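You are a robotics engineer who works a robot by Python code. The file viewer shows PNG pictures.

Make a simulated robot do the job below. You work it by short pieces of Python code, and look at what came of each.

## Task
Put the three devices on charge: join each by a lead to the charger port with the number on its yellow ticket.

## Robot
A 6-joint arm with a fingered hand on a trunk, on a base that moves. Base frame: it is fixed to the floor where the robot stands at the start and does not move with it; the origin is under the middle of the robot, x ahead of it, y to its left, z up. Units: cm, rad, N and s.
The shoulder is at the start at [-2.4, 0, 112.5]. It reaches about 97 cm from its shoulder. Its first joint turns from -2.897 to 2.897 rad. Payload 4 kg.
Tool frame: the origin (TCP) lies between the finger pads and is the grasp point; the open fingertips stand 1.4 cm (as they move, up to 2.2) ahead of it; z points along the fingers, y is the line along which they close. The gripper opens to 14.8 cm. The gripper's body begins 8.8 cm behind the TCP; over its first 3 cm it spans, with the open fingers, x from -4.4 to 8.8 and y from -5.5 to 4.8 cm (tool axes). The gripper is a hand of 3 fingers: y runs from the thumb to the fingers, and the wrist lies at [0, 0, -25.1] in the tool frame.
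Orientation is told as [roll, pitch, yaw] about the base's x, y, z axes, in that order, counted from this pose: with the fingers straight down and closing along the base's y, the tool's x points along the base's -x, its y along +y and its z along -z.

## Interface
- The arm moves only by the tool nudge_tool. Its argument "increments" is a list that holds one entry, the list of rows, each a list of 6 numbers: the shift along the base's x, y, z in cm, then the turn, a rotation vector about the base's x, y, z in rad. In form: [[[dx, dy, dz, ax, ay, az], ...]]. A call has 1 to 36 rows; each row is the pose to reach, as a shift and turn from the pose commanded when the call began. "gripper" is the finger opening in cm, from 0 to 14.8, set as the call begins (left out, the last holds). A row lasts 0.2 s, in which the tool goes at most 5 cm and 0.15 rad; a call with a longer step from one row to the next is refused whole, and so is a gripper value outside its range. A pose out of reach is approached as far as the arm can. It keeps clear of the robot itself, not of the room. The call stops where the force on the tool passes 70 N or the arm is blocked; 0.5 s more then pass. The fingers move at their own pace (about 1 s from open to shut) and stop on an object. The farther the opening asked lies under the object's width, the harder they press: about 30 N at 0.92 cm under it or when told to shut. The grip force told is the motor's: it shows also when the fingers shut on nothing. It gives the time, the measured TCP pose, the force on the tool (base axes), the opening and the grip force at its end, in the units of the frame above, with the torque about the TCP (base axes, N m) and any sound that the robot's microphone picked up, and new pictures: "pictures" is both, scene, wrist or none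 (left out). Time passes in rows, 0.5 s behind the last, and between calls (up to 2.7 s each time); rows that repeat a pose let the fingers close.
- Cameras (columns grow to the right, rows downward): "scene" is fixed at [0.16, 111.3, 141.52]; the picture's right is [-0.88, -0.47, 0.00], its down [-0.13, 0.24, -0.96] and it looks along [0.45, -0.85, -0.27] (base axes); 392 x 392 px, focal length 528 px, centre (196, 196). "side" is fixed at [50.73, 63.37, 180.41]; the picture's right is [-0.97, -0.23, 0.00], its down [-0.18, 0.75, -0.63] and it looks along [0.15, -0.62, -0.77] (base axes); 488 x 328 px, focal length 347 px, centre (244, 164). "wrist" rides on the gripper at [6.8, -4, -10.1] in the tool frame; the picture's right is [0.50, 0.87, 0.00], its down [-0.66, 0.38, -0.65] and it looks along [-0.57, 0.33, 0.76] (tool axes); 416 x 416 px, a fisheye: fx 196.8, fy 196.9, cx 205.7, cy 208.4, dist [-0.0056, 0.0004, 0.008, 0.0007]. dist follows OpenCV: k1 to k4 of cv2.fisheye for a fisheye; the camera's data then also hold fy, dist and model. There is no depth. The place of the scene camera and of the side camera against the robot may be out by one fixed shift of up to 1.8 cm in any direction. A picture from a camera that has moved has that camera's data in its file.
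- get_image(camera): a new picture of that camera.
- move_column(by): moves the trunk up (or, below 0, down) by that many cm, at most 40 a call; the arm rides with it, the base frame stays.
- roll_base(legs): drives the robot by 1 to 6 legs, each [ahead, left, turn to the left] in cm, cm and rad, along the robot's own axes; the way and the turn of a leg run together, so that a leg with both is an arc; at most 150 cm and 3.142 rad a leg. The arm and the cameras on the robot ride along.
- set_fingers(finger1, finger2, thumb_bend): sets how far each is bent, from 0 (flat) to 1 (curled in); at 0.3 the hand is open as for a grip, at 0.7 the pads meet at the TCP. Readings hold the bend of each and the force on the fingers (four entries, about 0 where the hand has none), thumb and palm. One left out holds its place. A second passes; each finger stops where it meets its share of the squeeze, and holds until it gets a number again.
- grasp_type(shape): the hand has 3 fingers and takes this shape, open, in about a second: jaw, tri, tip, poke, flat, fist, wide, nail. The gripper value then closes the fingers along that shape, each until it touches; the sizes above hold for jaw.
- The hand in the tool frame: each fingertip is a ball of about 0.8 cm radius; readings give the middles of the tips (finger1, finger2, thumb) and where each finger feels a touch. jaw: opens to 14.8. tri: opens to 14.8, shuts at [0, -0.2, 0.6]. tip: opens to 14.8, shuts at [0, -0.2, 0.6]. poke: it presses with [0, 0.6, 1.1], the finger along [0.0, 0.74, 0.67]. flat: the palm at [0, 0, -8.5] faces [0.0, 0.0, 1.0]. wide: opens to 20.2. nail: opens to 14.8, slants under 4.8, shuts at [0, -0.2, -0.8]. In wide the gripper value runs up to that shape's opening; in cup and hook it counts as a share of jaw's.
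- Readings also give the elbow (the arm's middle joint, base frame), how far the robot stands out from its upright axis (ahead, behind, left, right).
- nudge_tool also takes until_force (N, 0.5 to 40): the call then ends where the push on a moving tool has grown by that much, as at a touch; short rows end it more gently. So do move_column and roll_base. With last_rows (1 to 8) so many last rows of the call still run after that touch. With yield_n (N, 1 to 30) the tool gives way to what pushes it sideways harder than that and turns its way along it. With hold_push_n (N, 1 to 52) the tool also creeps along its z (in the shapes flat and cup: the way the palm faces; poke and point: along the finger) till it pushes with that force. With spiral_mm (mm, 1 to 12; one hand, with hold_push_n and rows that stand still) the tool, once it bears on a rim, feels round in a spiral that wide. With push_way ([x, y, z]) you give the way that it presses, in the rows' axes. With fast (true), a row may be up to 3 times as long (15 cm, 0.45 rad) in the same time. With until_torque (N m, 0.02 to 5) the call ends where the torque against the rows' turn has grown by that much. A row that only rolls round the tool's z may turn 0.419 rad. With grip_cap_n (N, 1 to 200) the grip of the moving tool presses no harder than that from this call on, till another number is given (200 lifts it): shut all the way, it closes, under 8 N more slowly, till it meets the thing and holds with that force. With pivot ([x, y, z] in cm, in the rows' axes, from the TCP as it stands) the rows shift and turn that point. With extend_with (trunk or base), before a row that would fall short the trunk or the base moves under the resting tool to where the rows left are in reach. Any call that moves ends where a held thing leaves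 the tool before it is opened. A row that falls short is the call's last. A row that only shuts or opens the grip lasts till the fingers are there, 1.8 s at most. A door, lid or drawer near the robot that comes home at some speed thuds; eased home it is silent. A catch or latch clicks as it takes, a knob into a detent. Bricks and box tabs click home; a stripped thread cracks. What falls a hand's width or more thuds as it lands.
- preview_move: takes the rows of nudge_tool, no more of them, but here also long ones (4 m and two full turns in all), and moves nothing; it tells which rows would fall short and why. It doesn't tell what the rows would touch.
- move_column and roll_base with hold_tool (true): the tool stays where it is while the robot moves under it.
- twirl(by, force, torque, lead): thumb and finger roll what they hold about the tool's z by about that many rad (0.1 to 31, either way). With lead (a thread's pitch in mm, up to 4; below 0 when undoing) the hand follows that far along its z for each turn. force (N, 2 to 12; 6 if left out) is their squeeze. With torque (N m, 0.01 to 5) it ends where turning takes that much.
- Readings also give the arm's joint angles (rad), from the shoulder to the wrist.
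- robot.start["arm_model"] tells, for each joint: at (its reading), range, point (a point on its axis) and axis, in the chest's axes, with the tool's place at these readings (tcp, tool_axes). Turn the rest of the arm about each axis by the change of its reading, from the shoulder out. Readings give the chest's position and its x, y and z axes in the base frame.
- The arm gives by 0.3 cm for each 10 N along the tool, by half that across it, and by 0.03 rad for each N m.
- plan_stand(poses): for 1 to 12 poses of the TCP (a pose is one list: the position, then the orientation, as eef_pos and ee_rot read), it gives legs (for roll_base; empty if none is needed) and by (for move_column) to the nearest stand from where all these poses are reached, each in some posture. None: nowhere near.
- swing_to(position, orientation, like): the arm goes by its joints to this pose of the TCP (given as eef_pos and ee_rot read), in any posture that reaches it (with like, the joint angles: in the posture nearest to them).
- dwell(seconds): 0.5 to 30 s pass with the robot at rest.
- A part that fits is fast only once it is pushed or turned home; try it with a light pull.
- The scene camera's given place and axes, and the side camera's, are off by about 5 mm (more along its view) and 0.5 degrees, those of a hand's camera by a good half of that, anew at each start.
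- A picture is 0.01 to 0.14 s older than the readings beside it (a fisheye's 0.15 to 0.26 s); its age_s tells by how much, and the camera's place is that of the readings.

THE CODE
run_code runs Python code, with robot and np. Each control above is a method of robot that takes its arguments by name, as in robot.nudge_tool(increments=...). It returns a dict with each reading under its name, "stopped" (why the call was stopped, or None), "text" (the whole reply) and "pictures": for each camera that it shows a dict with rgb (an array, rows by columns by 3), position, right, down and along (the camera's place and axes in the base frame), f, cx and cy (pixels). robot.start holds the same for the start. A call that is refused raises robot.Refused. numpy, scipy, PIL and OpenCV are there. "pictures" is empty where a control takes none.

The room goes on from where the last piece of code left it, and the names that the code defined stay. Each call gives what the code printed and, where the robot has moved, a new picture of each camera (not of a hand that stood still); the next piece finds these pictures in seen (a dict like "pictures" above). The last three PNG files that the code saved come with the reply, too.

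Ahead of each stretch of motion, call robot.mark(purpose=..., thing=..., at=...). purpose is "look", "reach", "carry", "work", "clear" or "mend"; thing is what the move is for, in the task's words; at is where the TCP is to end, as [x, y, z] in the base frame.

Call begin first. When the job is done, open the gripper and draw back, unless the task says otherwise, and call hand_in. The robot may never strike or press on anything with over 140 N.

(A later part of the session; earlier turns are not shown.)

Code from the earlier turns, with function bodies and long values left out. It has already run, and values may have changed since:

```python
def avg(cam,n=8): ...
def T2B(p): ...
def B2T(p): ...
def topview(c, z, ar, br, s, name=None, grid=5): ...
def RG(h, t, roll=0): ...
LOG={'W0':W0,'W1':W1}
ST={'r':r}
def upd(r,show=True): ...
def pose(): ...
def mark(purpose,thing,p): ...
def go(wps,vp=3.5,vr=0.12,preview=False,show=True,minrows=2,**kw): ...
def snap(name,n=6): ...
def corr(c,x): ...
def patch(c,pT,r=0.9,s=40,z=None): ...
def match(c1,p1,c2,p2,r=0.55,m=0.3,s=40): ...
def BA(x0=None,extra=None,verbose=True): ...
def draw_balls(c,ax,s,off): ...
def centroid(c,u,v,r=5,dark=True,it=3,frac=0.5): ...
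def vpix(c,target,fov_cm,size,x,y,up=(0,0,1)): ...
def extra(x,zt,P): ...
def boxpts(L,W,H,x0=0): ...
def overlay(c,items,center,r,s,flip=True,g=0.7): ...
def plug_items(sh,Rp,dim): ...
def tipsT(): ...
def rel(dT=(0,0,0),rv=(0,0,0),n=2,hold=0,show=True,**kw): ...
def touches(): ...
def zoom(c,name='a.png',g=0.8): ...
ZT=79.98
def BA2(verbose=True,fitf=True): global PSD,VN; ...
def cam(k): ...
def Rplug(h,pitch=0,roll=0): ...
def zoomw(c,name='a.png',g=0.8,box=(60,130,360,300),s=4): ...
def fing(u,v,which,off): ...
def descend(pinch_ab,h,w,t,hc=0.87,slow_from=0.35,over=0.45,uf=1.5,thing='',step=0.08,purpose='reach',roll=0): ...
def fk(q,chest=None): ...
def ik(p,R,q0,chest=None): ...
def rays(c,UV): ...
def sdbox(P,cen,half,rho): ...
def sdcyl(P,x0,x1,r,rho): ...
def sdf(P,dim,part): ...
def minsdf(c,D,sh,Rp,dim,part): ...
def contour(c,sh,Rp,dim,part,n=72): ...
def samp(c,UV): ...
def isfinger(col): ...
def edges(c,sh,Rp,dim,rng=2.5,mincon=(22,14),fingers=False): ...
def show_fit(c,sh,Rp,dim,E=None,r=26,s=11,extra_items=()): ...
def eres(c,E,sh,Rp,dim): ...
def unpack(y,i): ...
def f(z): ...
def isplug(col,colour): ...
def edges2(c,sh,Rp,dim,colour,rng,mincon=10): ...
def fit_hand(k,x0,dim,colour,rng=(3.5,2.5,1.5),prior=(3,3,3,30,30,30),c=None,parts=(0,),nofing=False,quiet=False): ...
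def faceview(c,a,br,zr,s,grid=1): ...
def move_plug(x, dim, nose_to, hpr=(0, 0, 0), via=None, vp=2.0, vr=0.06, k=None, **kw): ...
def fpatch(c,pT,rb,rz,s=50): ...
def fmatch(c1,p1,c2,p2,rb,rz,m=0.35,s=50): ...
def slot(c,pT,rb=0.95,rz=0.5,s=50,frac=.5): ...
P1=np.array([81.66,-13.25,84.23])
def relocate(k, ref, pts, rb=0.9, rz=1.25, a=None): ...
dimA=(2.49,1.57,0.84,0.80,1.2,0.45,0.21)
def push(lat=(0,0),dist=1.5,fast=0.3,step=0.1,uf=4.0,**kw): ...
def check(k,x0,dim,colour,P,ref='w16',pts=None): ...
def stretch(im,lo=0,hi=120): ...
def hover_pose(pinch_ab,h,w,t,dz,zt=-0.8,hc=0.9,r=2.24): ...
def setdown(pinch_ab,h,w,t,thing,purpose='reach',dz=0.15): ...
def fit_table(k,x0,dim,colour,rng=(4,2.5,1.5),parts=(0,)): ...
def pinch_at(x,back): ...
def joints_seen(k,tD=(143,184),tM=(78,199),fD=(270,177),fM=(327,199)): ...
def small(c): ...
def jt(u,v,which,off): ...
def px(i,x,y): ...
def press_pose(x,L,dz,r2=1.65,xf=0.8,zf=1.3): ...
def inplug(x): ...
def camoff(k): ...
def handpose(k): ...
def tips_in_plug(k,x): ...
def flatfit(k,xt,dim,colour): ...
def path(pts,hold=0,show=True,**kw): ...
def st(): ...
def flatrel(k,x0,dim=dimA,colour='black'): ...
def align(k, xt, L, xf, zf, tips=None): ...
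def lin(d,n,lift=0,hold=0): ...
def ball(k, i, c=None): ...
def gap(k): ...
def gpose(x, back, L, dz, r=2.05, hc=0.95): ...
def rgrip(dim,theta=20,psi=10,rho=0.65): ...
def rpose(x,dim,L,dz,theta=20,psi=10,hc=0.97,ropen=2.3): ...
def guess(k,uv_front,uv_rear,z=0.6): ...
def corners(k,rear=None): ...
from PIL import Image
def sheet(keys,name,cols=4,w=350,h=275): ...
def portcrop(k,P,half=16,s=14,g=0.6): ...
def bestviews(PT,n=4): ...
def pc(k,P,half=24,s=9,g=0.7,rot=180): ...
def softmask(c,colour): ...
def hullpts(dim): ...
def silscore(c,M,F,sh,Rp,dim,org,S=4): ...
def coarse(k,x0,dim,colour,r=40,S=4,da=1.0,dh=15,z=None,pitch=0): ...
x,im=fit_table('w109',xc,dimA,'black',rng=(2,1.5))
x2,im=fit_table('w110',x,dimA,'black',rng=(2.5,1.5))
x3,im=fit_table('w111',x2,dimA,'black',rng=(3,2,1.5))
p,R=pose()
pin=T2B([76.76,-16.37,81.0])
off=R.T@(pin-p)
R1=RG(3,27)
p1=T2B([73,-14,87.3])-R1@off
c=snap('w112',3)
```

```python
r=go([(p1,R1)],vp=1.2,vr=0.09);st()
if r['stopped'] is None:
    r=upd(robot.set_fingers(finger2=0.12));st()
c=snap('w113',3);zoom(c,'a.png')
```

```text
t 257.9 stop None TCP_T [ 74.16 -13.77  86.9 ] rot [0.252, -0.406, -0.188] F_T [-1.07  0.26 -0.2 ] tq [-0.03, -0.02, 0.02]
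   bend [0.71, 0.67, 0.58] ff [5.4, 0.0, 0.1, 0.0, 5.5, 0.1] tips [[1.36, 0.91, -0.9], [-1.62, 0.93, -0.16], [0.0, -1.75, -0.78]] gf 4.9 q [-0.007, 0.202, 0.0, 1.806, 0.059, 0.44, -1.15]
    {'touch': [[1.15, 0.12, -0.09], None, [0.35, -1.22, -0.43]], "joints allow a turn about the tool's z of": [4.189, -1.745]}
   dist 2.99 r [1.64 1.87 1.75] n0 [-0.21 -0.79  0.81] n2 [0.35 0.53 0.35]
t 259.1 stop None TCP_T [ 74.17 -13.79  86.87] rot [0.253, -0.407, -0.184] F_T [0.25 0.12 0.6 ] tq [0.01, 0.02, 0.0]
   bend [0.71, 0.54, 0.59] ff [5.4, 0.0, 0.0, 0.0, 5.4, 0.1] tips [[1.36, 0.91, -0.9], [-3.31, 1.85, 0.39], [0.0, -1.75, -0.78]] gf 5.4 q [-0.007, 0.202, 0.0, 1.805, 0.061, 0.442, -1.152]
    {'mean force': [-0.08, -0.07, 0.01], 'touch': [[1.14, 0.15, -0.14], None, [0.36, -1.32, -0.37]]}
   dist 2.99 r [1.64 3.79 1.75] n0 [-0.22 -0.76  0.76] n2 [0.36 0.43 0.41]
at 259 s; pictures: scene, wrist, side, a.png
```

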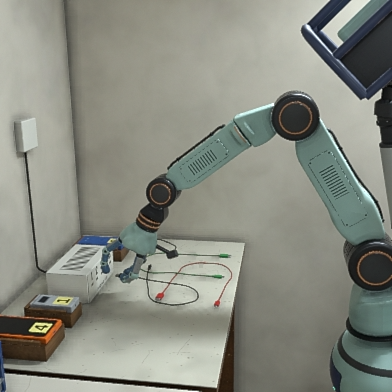

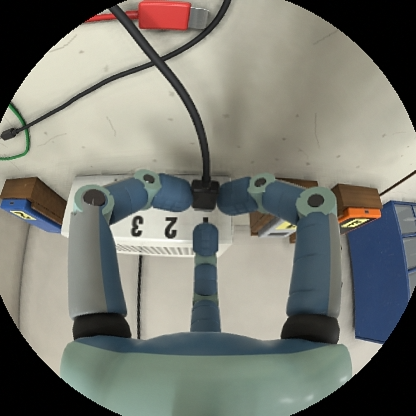

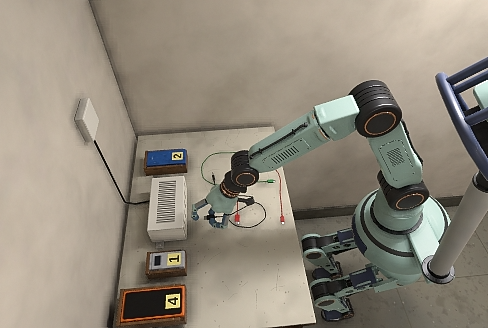

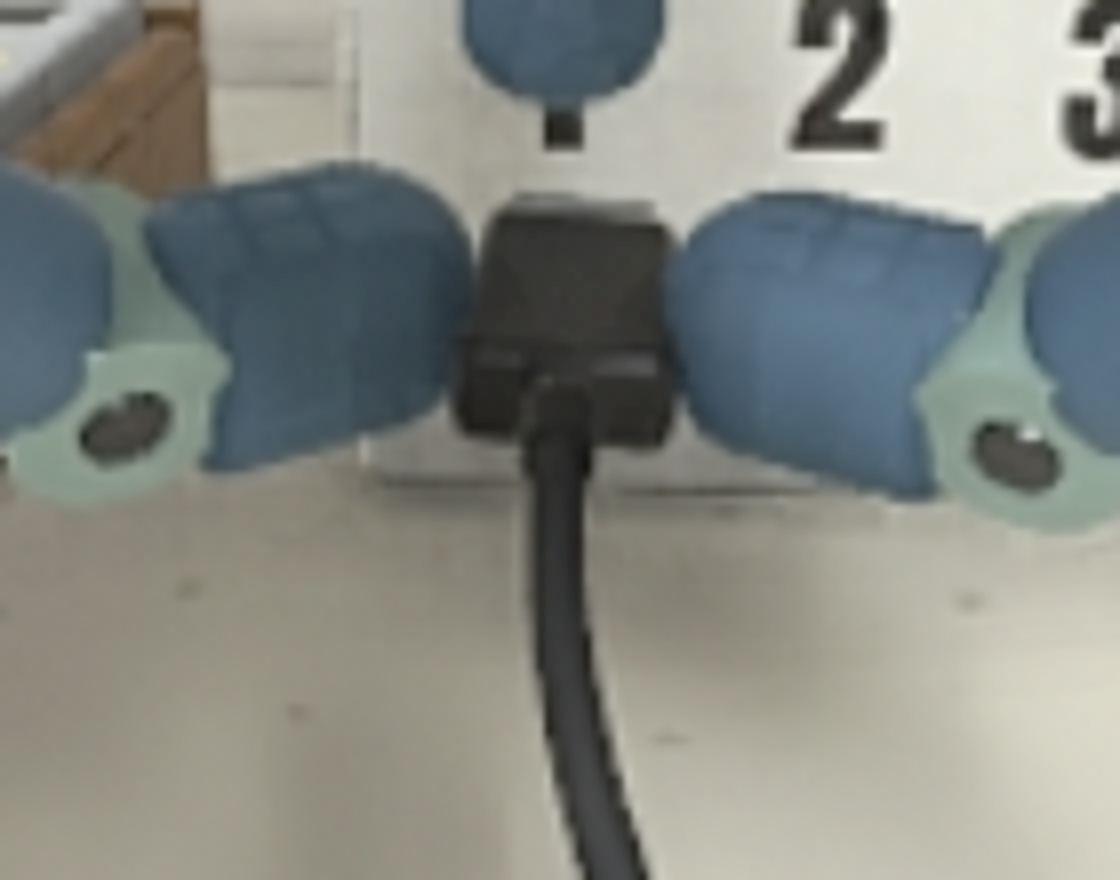

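```python
c=snap('w114',6)
def guess_hand(k,back,h,dz=-0.55,pitch=0):
    p,R=handpose(k);t=p+LOG[k]['tips']@R.T;m=B2T((t[0]+t[2])/2)
    d=B2T(Rplug(h,pitch)[:,0]);return list(m+d*back+[0,0,dz])+[h,pitch,0]
x,im,nose=fit_hand('w114',guess_hand('w114',1.8,0),dimA,'black',rng=(3,2,1.5),parts=(0,1));im.save('a.png');print(tips_in_plug('w114',x))
Image.fromarray(c['rgb']).resize((832,832),Image.BICUBIC).save('b.png')
```

```text
w114 shoulder [ 74.67 -13.78  86.78] h,pitch,roll [0.68 1.49 4.45] sd [0.07 0.01 0.03 0.35 0.43 0.72] nose [ 75.47 -13.77  86.8 ] rms 1.25 60
[[-1.56  1.59  0.43]
 [ 3.13  0.35  1.32]
 [-1.51 -1.4   0.48]]
at 259 s; pictures: a.png, b.png
```

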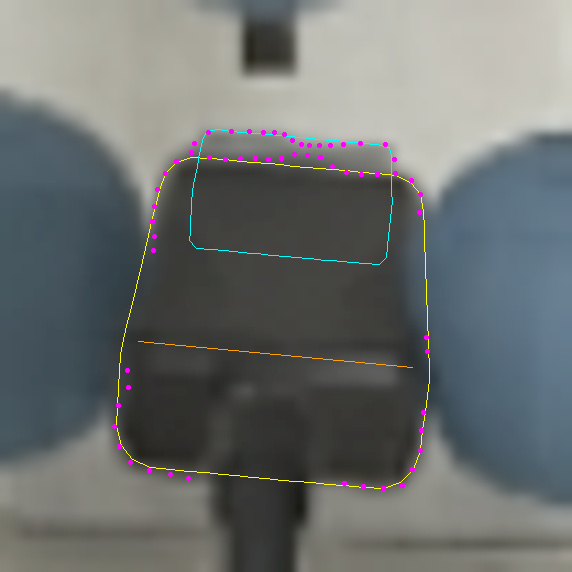

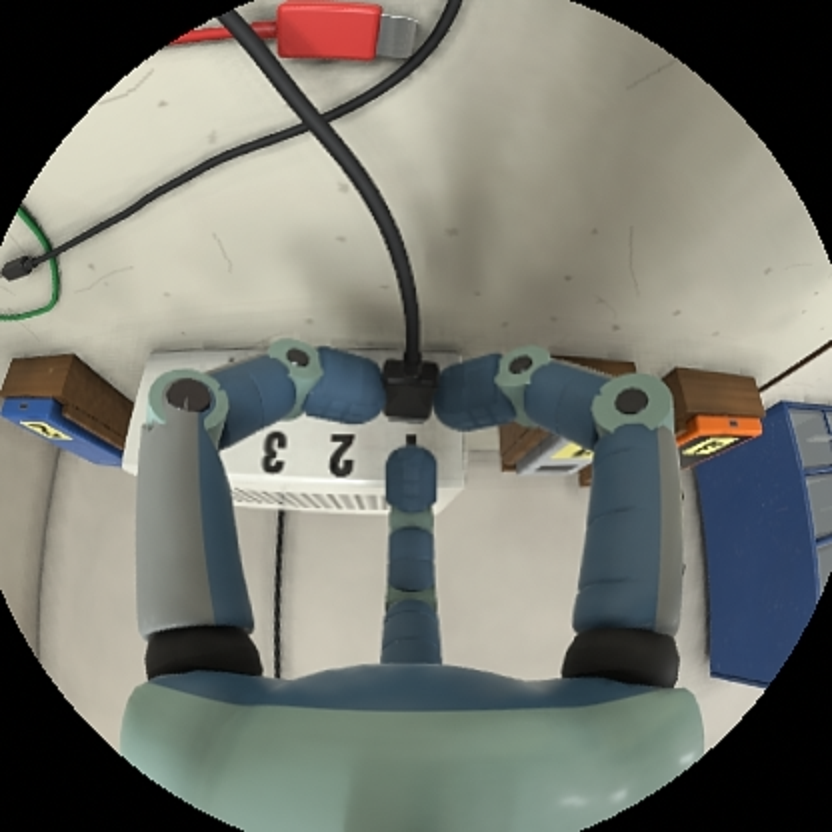

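```python
r=upd(robot.dwell(seconds=1.6))
xx=x.copy();xx[5]=3.8;xx[4]=1.0
rows,pe=move_plug(xx,dimA,[80.95,-13.25,84.3],(0,0,0),via=[[78.8,-13.4,86.0]],vp=0.7,vr=0.03,k='w114')
mark('carry','black lead, USB plug',pe);print(len(rows))
r=upd(robot.nudge_tool(increments=[rows]));st()
c=snap('w115',6)
x=check('w115',[80.15,-13.25,84.3,0,0,0],dimA,'black',P1)
```

```text
t 260.7 stop None TCP_T [ 74.17 -13.79  86.87] rot [0.253, -0.407, -0.184] F_T [-0.43  0.89 -0.1 ] tq [0.02, 0.01, -0.02]
   bend [0.71, 0.53, 0.59] ff [5.4, 0.0, 0.1, 0.0, 5.6, 0.1] tips [[1.36, 0.91, -0.9], [-3.52, 2.0, 0.46], [0.0, -1.75, -0.78]] gf 5.1 q [-0.007, 0.202, 0.0, 1.805, 0.061, 0.442, -1.152]
    {'mean force': [-0.04, -0.09, 0.01], 'touch': [[1.08, 0.18, -0.19], None, [0.48, -1.27, -0.29]]}
11
t 263.2 stop None TCP_T [ 79.28 -13.31  86.18] rot [0.208, -0.462, -0.186] F_T [-19.07  -2.52  33.9 ] tq [0.46, -1.1, -0.06]
   bend [0.71, 0.68, 0.58] ff [5.8, 36.4, 0.1, 0.1, 5.9, 0.0] tips [[1.36, 0.91, -0.9], [-1.79, 1.0, -0.9], [0.0, -1.75, -0.78]] gf 23.5 q [-0.047, 0.332, 0.0, 1.63, -0.141, 0.466, -0.955]
    {'touch': [[1.06, 0.23, -0.24], [-2.71, 1.52, -0.37], [0.41, -1.34, -0.26]], "joints allow a turn about the tool's z of": [3.84, -1.92]}
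   dist 2.99 r [1.64 2.05 1.75] n0 [-0.3  -0.68  0.66] n2 [0.41 0.41 0.52]
w115 shoulder [ 79.2  -13.34  84.9 ] h,pitch,roll [3.96 1.22 2.09] sd [ 2.86  0.25  1.38  3.95 29.98  3.02] nose [ 79.99 -13.29  84.92] rms 1.89 13
   [ 81.66 -13.23  86.47] [-0.02 -0.36] 0.39
   [ 81.66 -16.81  86.47] [-0.02 -0.04] 0.8
port seen at [ 81.66 -13.27  84.03] nose-port [-1.67 -0.02  0.89]
at 263 s; pictures: scene, wrist, side, b.png, a.png
```

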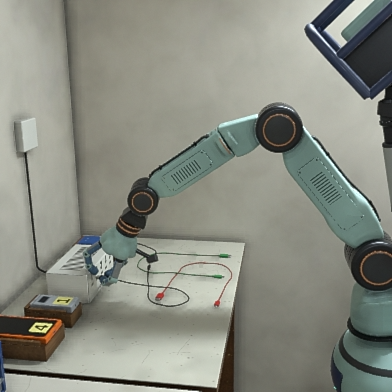

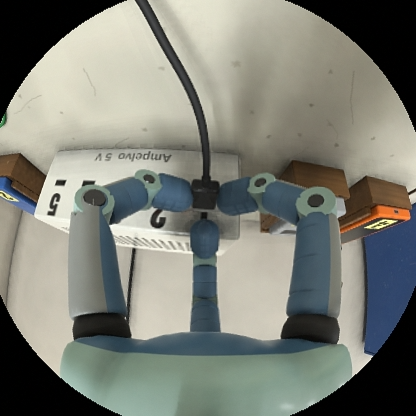

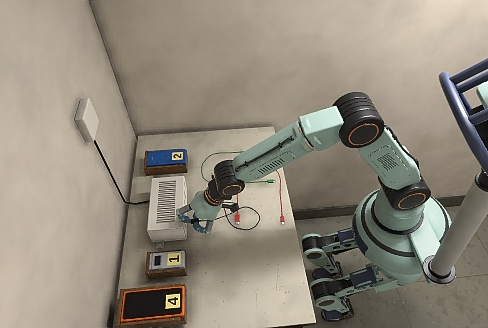

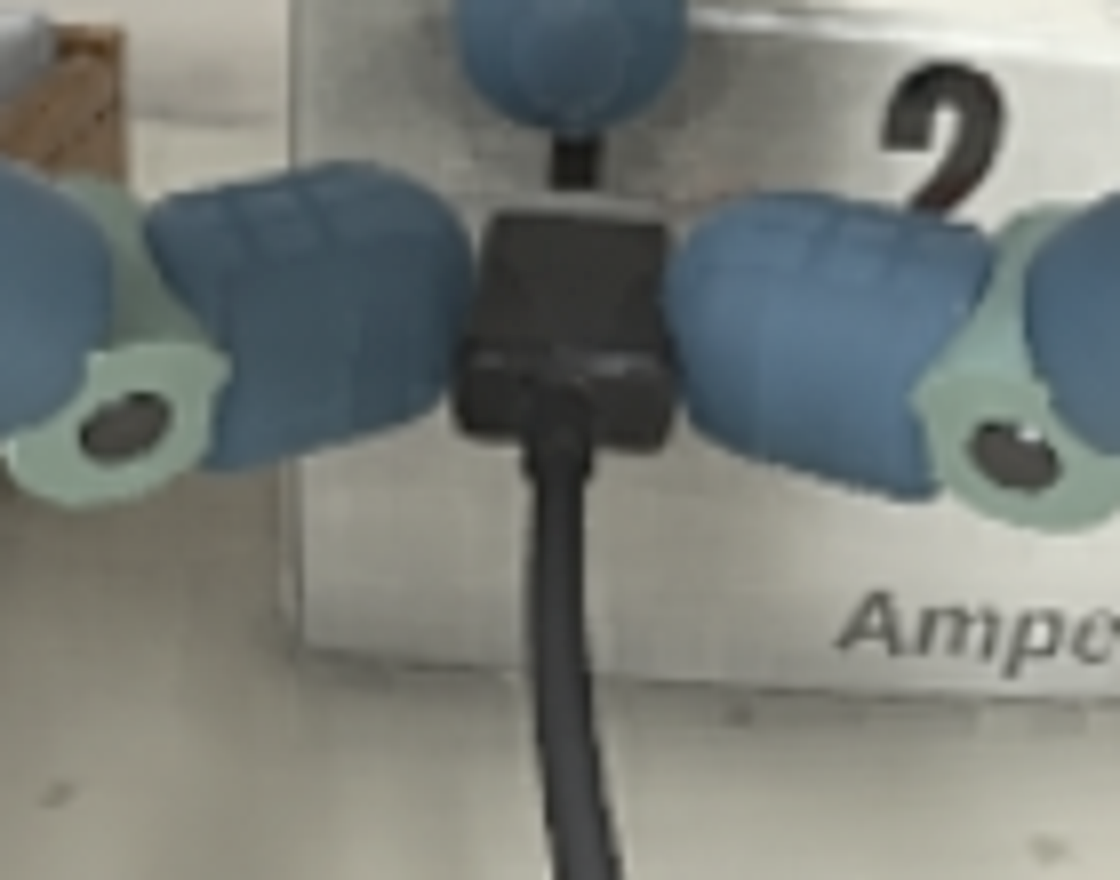

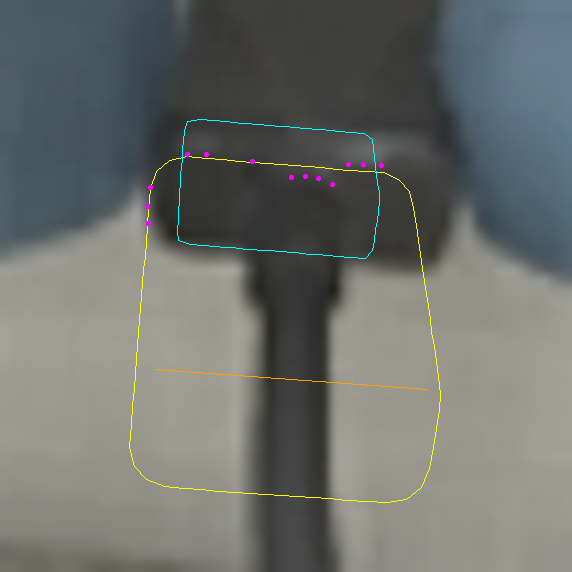

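```python
p,R=pose();mark('mend','black lead, USB plug',p+T2B([-4.5,0,1.4]))
r=path([[-0.8,0,0.6],[-2.0,0,1.4],[-3.4,0,2.1],[-4.5,0,2.5],[-4.8,0,2.6]]);st()
def spread(b=0.12,n=6,**kw):
    for i in range(n):
        r=upd(robot.set_fingers(finger2=b,**kw),False);print(r['t'],r['bend'],r['finger forces'],r['stopped'])
        if abs(r['bend'][1]-b)<0.05 or r['stopped']:break
    return r
if r['stopped'] is None: r=spread();st()
c=snap('w116',6)
x,im,nose=fit_hand('w116',guess_hand('w116',1.55,0,dz=-0.45),dimA,'black',rng=(3,2,1.5),parts=(0,1));im.save('a.png');print(tips_in_plug('w116',x))
```

```text
t 264.6 stop None TCP_T [ 74.87 -13.46  86.87] rot [0.181, -0.422, -0.171] F_T [-0.16  0.16 -0.5 ] tq [-0.02, 0.03, -0.02]
   bend [0.71, 0.6, 0.59] ff [5.4, 0.1, 0.0, 0.0, 5.4, 0.0] tips [[1.26, 0.9, -0.92], [-2.73, 1.81, -0.6], [0.0, -1.75, -0.78]] gf 5.6 q [-0.052, 0.223, 0.0, 1.763, -0.145, 0.489, -0.951]
    {'touch': [[1.13, 0.15, -0.14], None, [0.42, -1.35, -0.23]], "joints allow a turn about the tool's z of": [3.84, -2.094]}
   dist 2.94 r [1.55 3.28 1.75] n0 [-0.13 -0.75  0.78] n2 [0.42 0.4  0.55]
265.7 [0.71, 0.49, 0.59] [5.4, 0.0, 0.1, 0.0, 5.4, 0.0] None
266.7 [0.71, 0.42, 0.59] [5.4, 0.1, 0.1, 0.0, 5.4, 0.0] None
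267.7 [0.71, 0.38, 0.58] [6.0, 0.0, 0.1, 0.0, 6.0, 0.0] None
268.7 [0.71, 0.34, 0.57] [5.6, 0.0, 0.0, 0.0, 5.8, 0.1] None
269.6 [0.71, 0.31, 0.57] [4.7, 0.0, 0.0, 0.1, 4.9, 0.0] None
270.5 [0.71, 0.28, 1.0] [4.9, 0.1, 0.0, 0.0, 5.0, 0.0] None
   dist 2.87 r [1.53 8.49 1.77] n0 [-0.15 -0.65  0.63] n2 [0.32 0.59 0.03]
w116 shoulder [ 74.61 -13.48  87.11] h,pitch,roll [ 1.87 -3.75 -3.57] sd [0.12 0.01 0.05 0.36 0.64 1.23] nose [ 75.41 -13.45  87.06] rms 1.97 58
[[-1.1   1.48  0.35]
 [ 7.44  0.04  4.02]
 [-1.16 -1.39  0.18]]
at 271 s; pictures: scene, wrist, side, a.png
```

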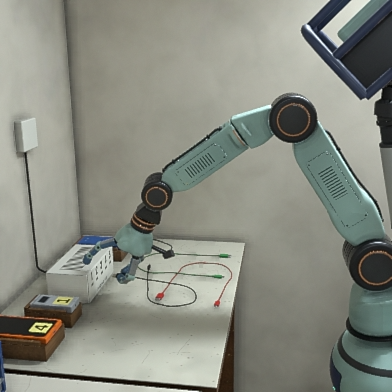

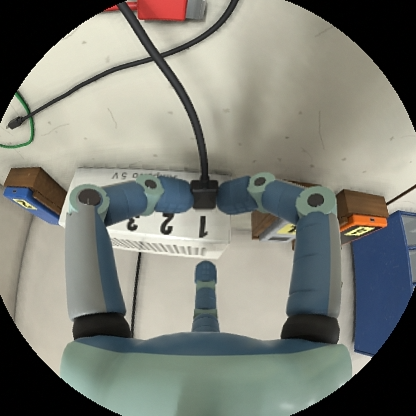

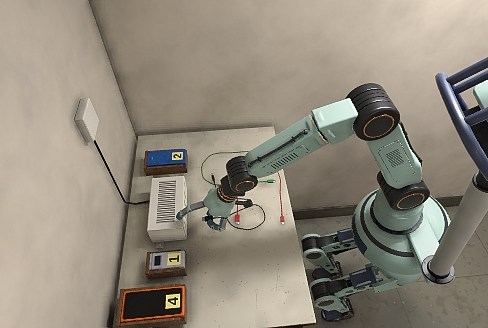

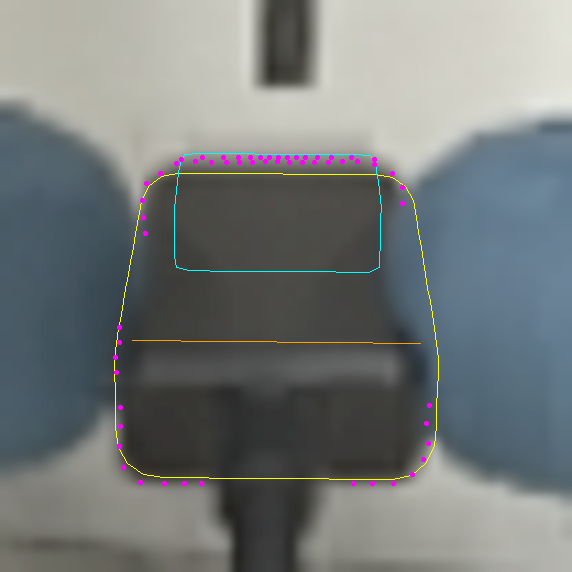

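```python
print(ST['r']['text'])
zoom(LOG['w116'],'a.png')
Image.fromarray(LOG['w116']['rgb'][::-1,::-1]).crop((80,130,340,300)).resize((1300,850),Image.BICUBIC).save('b.png')
Image.fromarray(LOG['w114']['rgb'][::-1,::-1]).crop((80,130,340,300)).resize((1300,850),Image.BICUBIC).save('c.png')
```

```text
t: 270.5
eef_pos: [75.15, 11.72, 86.85]
ee_rot: [0.18, -0.422, -0.171]
contact_force: [-0.2, 0.3, 0.3]
mean force: [0.2, -0.25, 0.25]
wrist_torque: [0.0, -0.02, -0.01]
gripper_width: 1.32
gripper_force: 4.4
shape: fingers
bend: [0.71, 0.28, 1.0]
finger forces: [4.9, 0.1, 0.0, 0.0, 5.0, 0.0]
fingertips: [[1.31, 0.79, -0.9], [-7.43, 4.11, 0.14], [0.01, -1.77, -0.79]]
touch: [[1.16, 0.14, -0.27], -, [0.33, -1.18, -0.76]]
joint angles: [-0.052, 0.223, 0.0, 1.761, -0.145, 0.489, -0.951]
elbow: [36.73, -2.14, 126.98]
trunk travel left (down, up): [-9.7, 22.0]
robot x, y, heading: [21.29, -8.08, 0.327]
stands out: [66.1, 31.7, 34.8, 26.0]
chest position: [15.49, -9.92, 95.14]
chest axes: [[0.9245, 0.3135, -0.2171], [-0.3211, 0.947, 0.0], [0.2056, 0.0697, 0.9762]]
at 271 s; pictures: a.png, b.png, c.png
```

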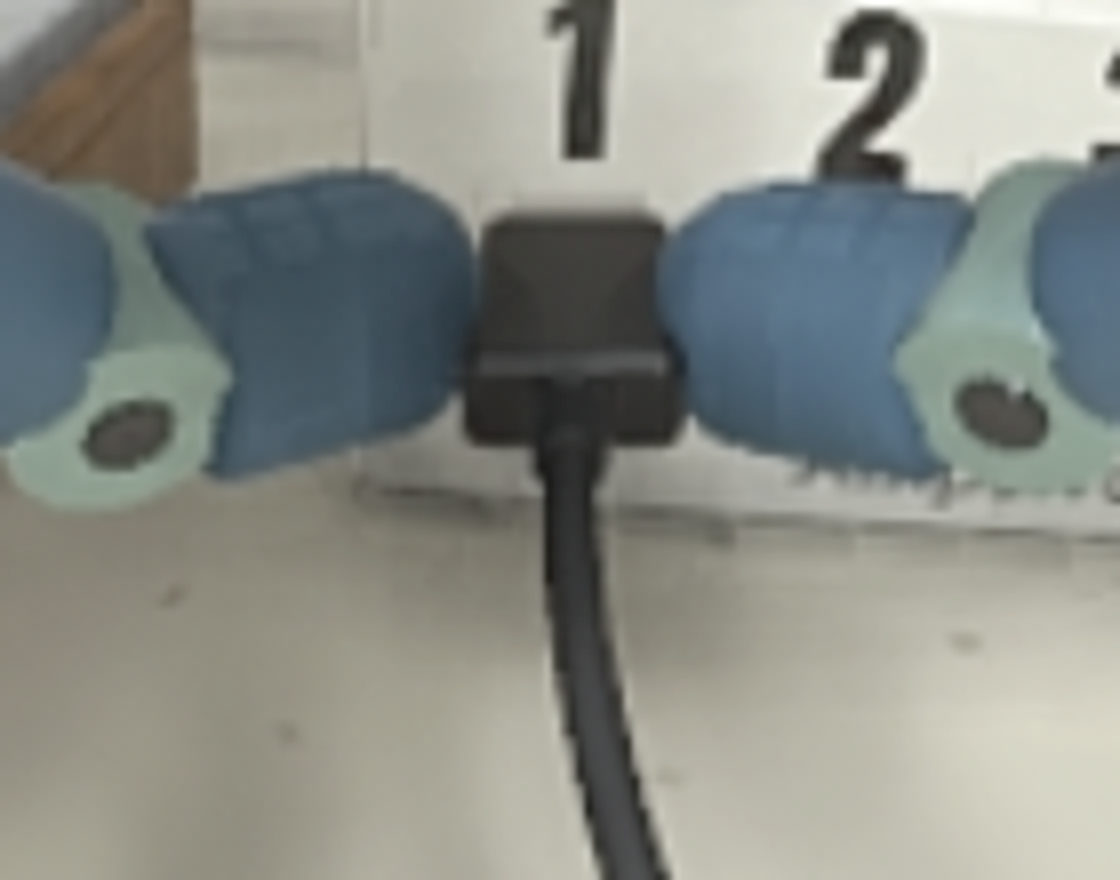

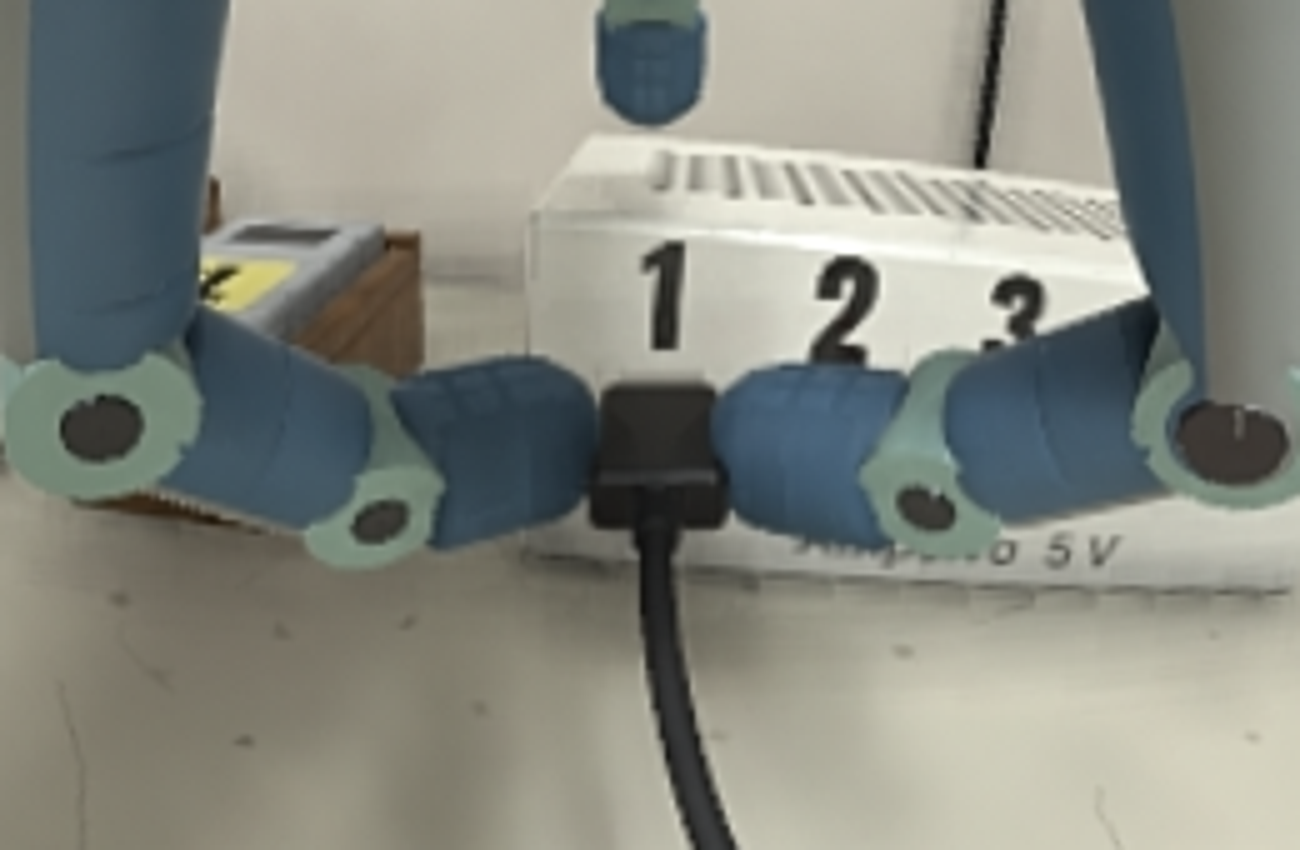

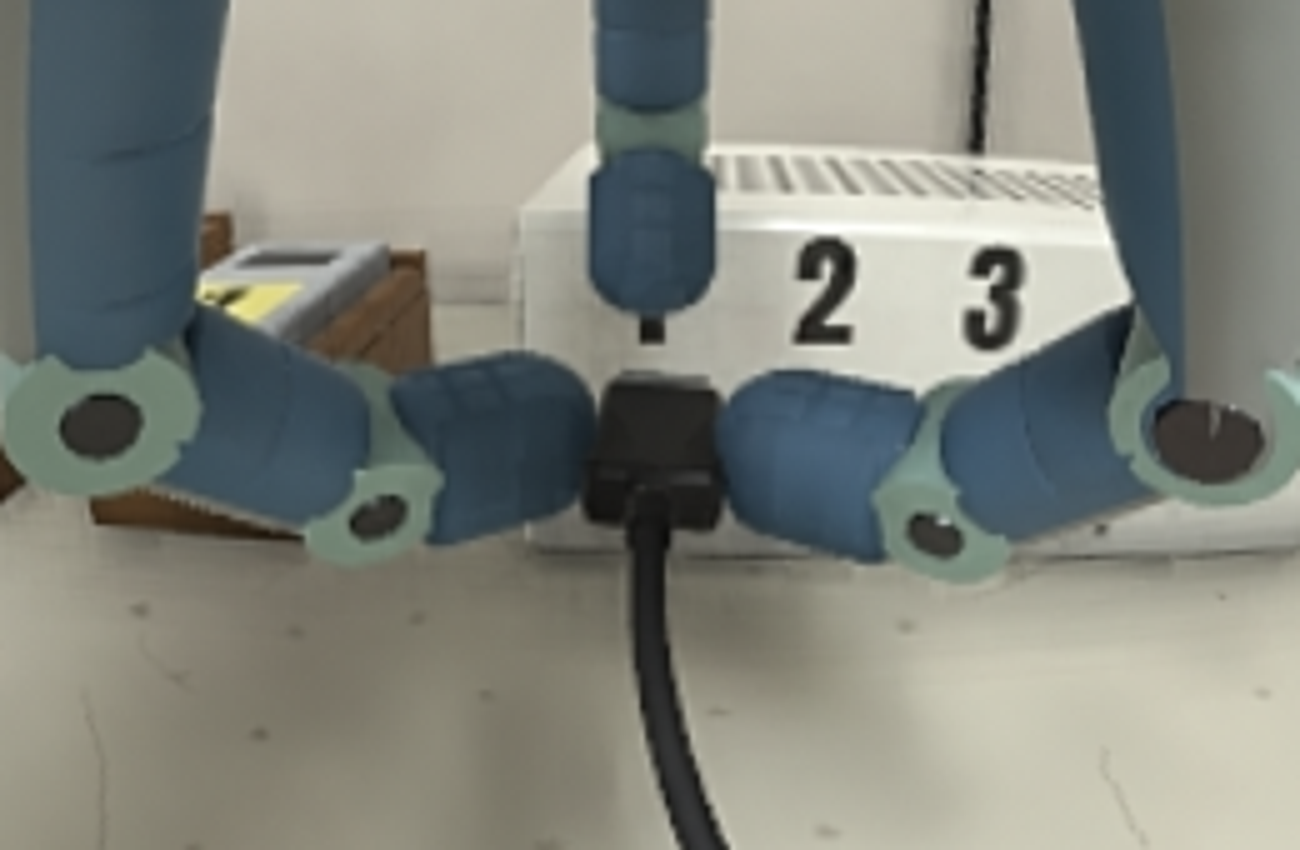

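```python
a=topview(cam('w116'),80.3,(60,80),(-40,-6),36,grid=2);a.save('a.png')
s=avg('side',6);LOG['s116']=s
topview(s,80.2,(44,86),(-52,14),18,'b.png')
xr=coarse('w114',[65.2,-14.6,90],dimA,'red',r=60,da=1.0,dh=8)
xr,im=fit_table('w114',xr,dimA,'red',rng=(2.5,1.5));im.save('c.png')
```

```text
coarse [ 65.2  -15.11  83.03] 703.0501708984375
w114 shoulder,heading [ 65.22 -15.17  84.44] rms 1.13 43
at 271 s; pictures: a.png, b.png, c.png
```

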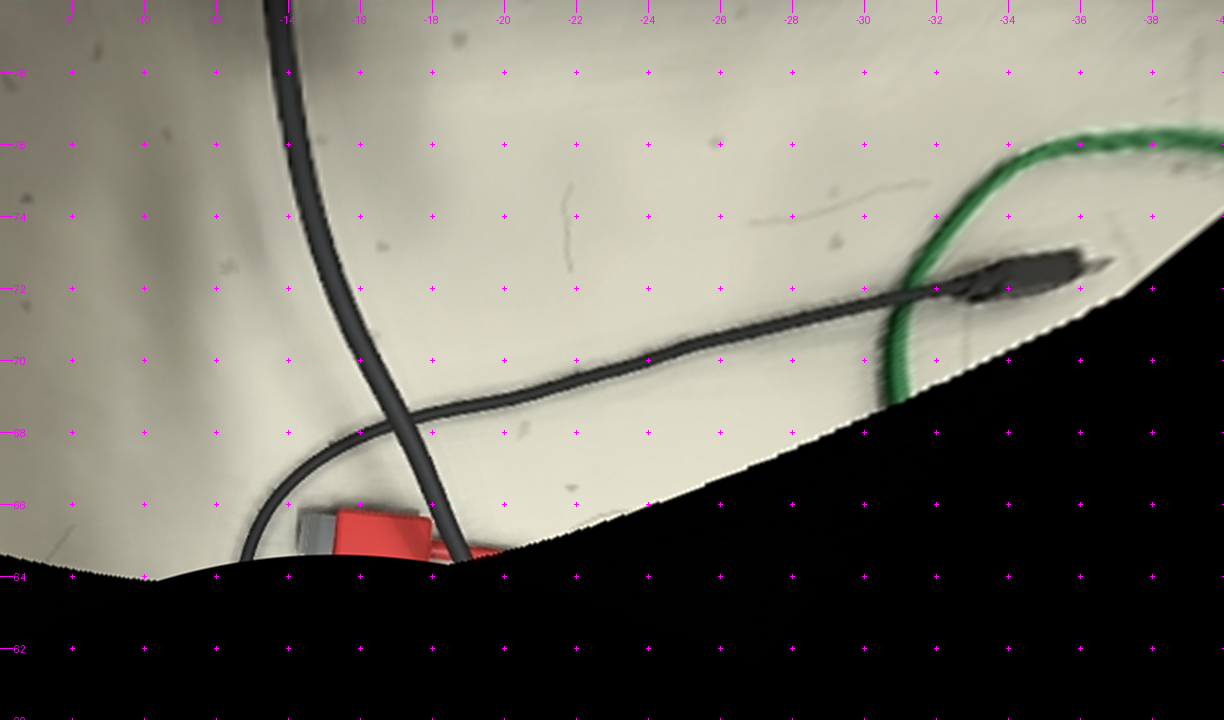

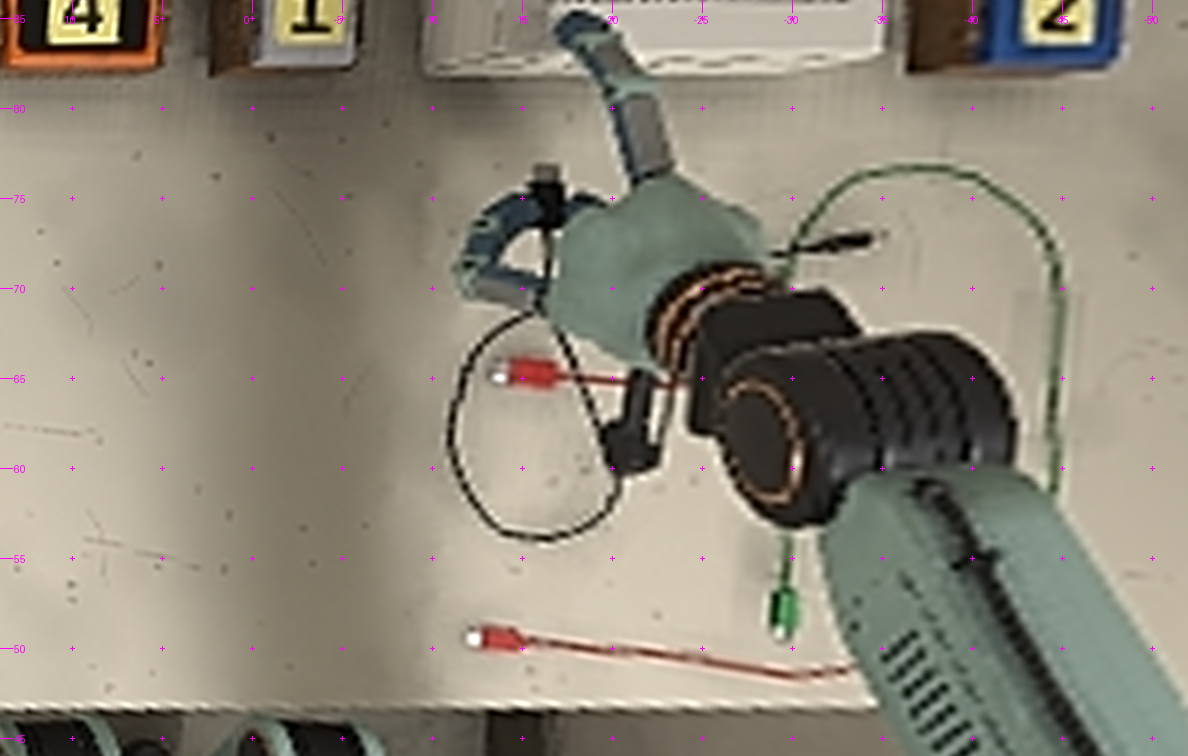

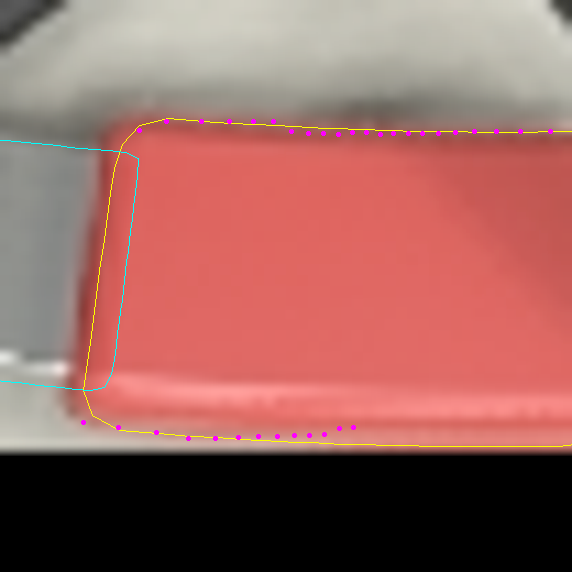

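```python
x,im,nose=fit_hand('w116',guess_hand('w116',1.4,1,dz=-0.4,pitch=-3),dimA,'black',rng=(3,2,1.5),parts=(0,));im.save('c.png');print(tips_in_plug('w116',x))
xx=x.copy()
rows,pe=move_plug(xx,dimA,[69.2,-16.9,81.9],(-5,-12,0),via=[[71.5,-15.7,84.6]],vp=0.9,vr=0.04,k='w116')
mark('carry','black lead, USB plug',pe);print(len(rows))
r=upd(robot.nudge_tool(increments=[rows]));st()
c=snap('w117',6);zoom(c,'a.png')
topview(cam('w117'),80.3,(60,76),(-26,-6),50,grid=2).save('b.png')
```

```text
w116 shoulder [ 75.08 -13.46  87.03] h,pitch,roll [ 1.95  2.34 -4.45] sd [0.09 0.02 0.03 0.47 0.67 0.78] nose [ 75.88 -13.43  87.06] rms 0.85 42
[[-1.53  1.45  0.59]
 [ 7.36  0.02  3.32]
 [-1.59 -1.41  0.38]]
14
t 273.6 stop None TCP_T [ 68.32 -16.85  82.15] rot [0.114, -0.165, -0.284] F_T [-0.06  0.44 -1.1 ] tq [0.01, 0.02, -0.01]
   bend [0.71, 0.28, 1.0] ff [4.6, 0.1, 0.0, 0.0, 4.8, 0.1] tips [[1.31, 0.79, -0.9], [-7.39, 4.14, 0.1], [0.01, -1.77, -0.79]] gf 4.8 q [0.04, 0.251, 0.0, 1.808, 0.026, 0.665, -1.025]
    {'touch': [[1.09, 0.09, -0.4], None, [0.31, -1.22, -0.79]], "joints allow a turn about the tool's z of": [4.014, -1.92]}
   dist 2.87 r [1.53 8.47 1.77] n0 [-0.22 -0.7   0.5 ] n2 [0.3  0.55 0.  ]
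at 274 s; pictures: scene, wrist, side, c.png, a.png, b.png
```

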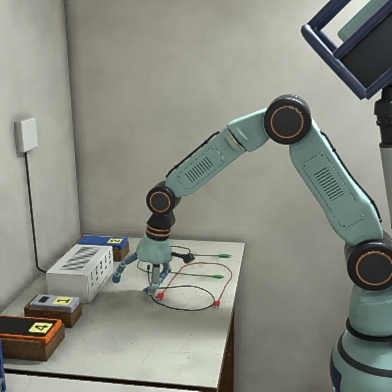

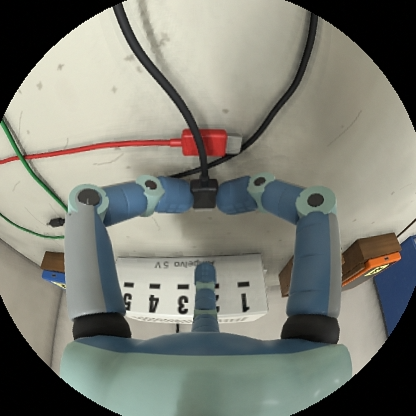

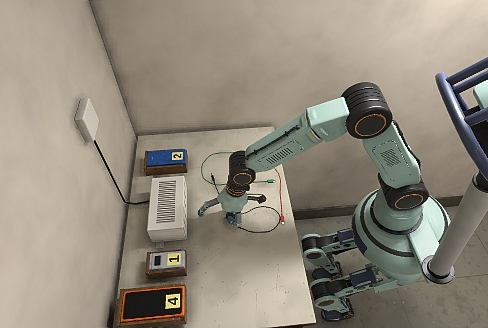

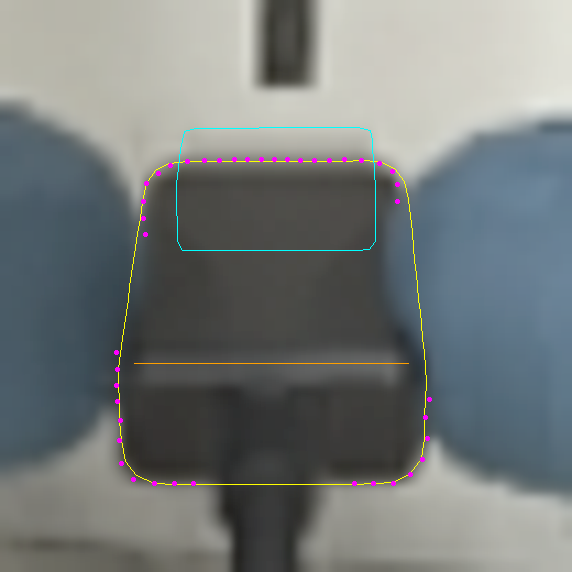

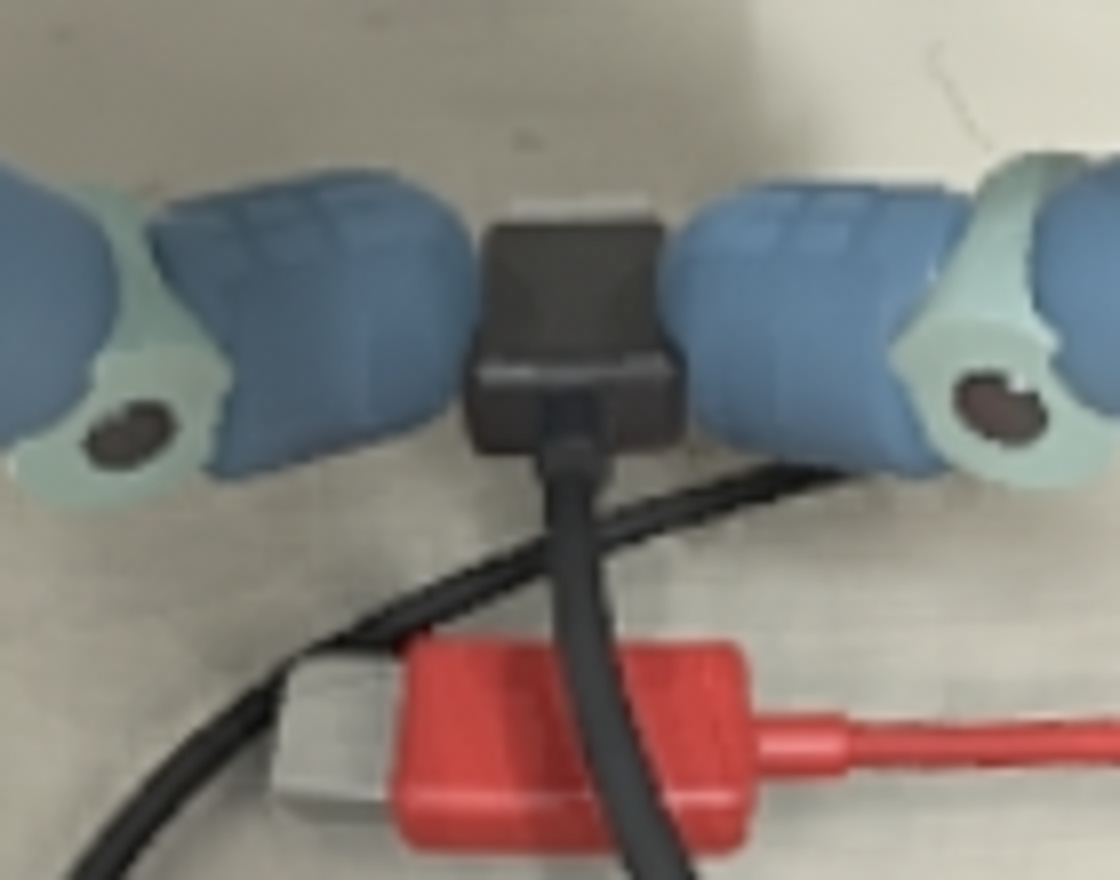

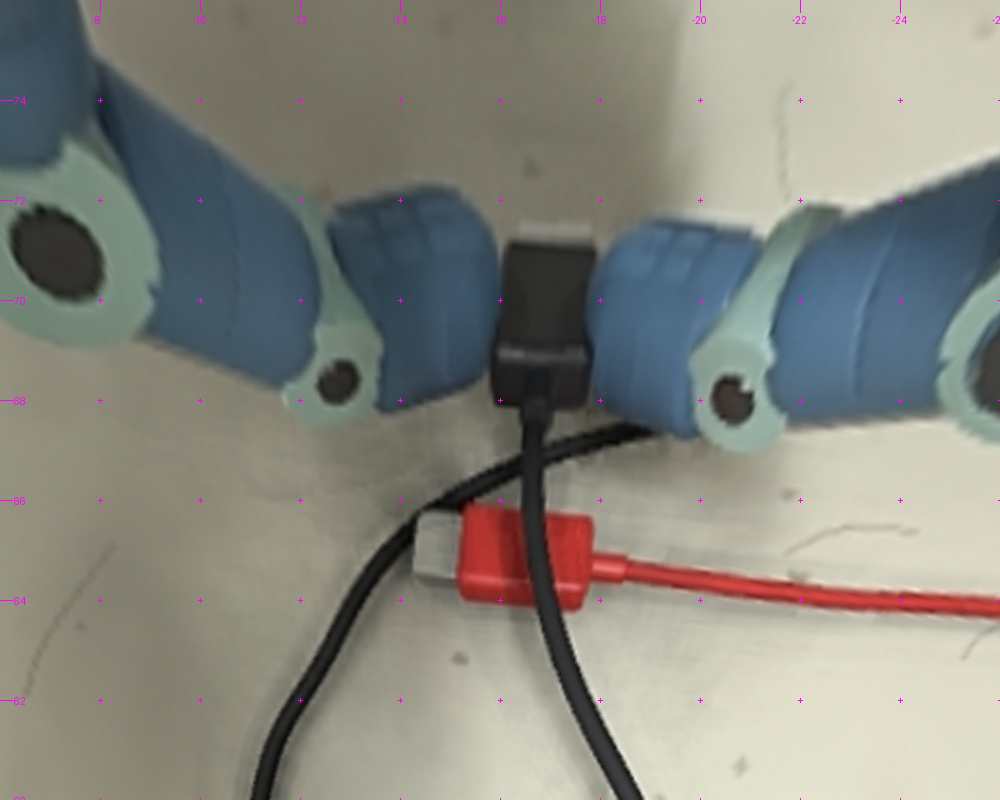

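```python
xr=coarse('w117',[65.0,-15.2,84],dimA,'red',r=45,da=0.6,dh=6)
xr,im=fit_table('w117',xr,dimA,'red',rng=(2,1.5));im.save('c.png')
x,im,nose=fit_hand('w117',guess_hand('w117',1.55,-5,dz=-0.48,pitch=-12),dimA,'black',rng=(3,2,1.5),parts=(0,));print(tips_in_plug('w117',x))
topview(cam('w117'),80.16,(62,70),(-22,-11),100,grid=1).save('b.png')
```

```text
coarse [ 64.9  -15.24  85.78] 372.7412109375
w117 shoulder,heading [ 64.88 -15.23  83.86] rms 0.81 55
w117 shoulder [ 68.53 -16.81  81.92] h,pitch,roll [ -4.74 -12.66  -1.59] sd [0.07 0.02 0.05 0.53 0.65 0.77] nose [ 69.3  -16.88  81.75] rms 0.63 40
[[-1.49  1.43  0.67]
 [ 7.33 -0.11  3.45]
 [-1.57 -1.43  0.39]]
at 274 s; pictures: c.png, b.png
```

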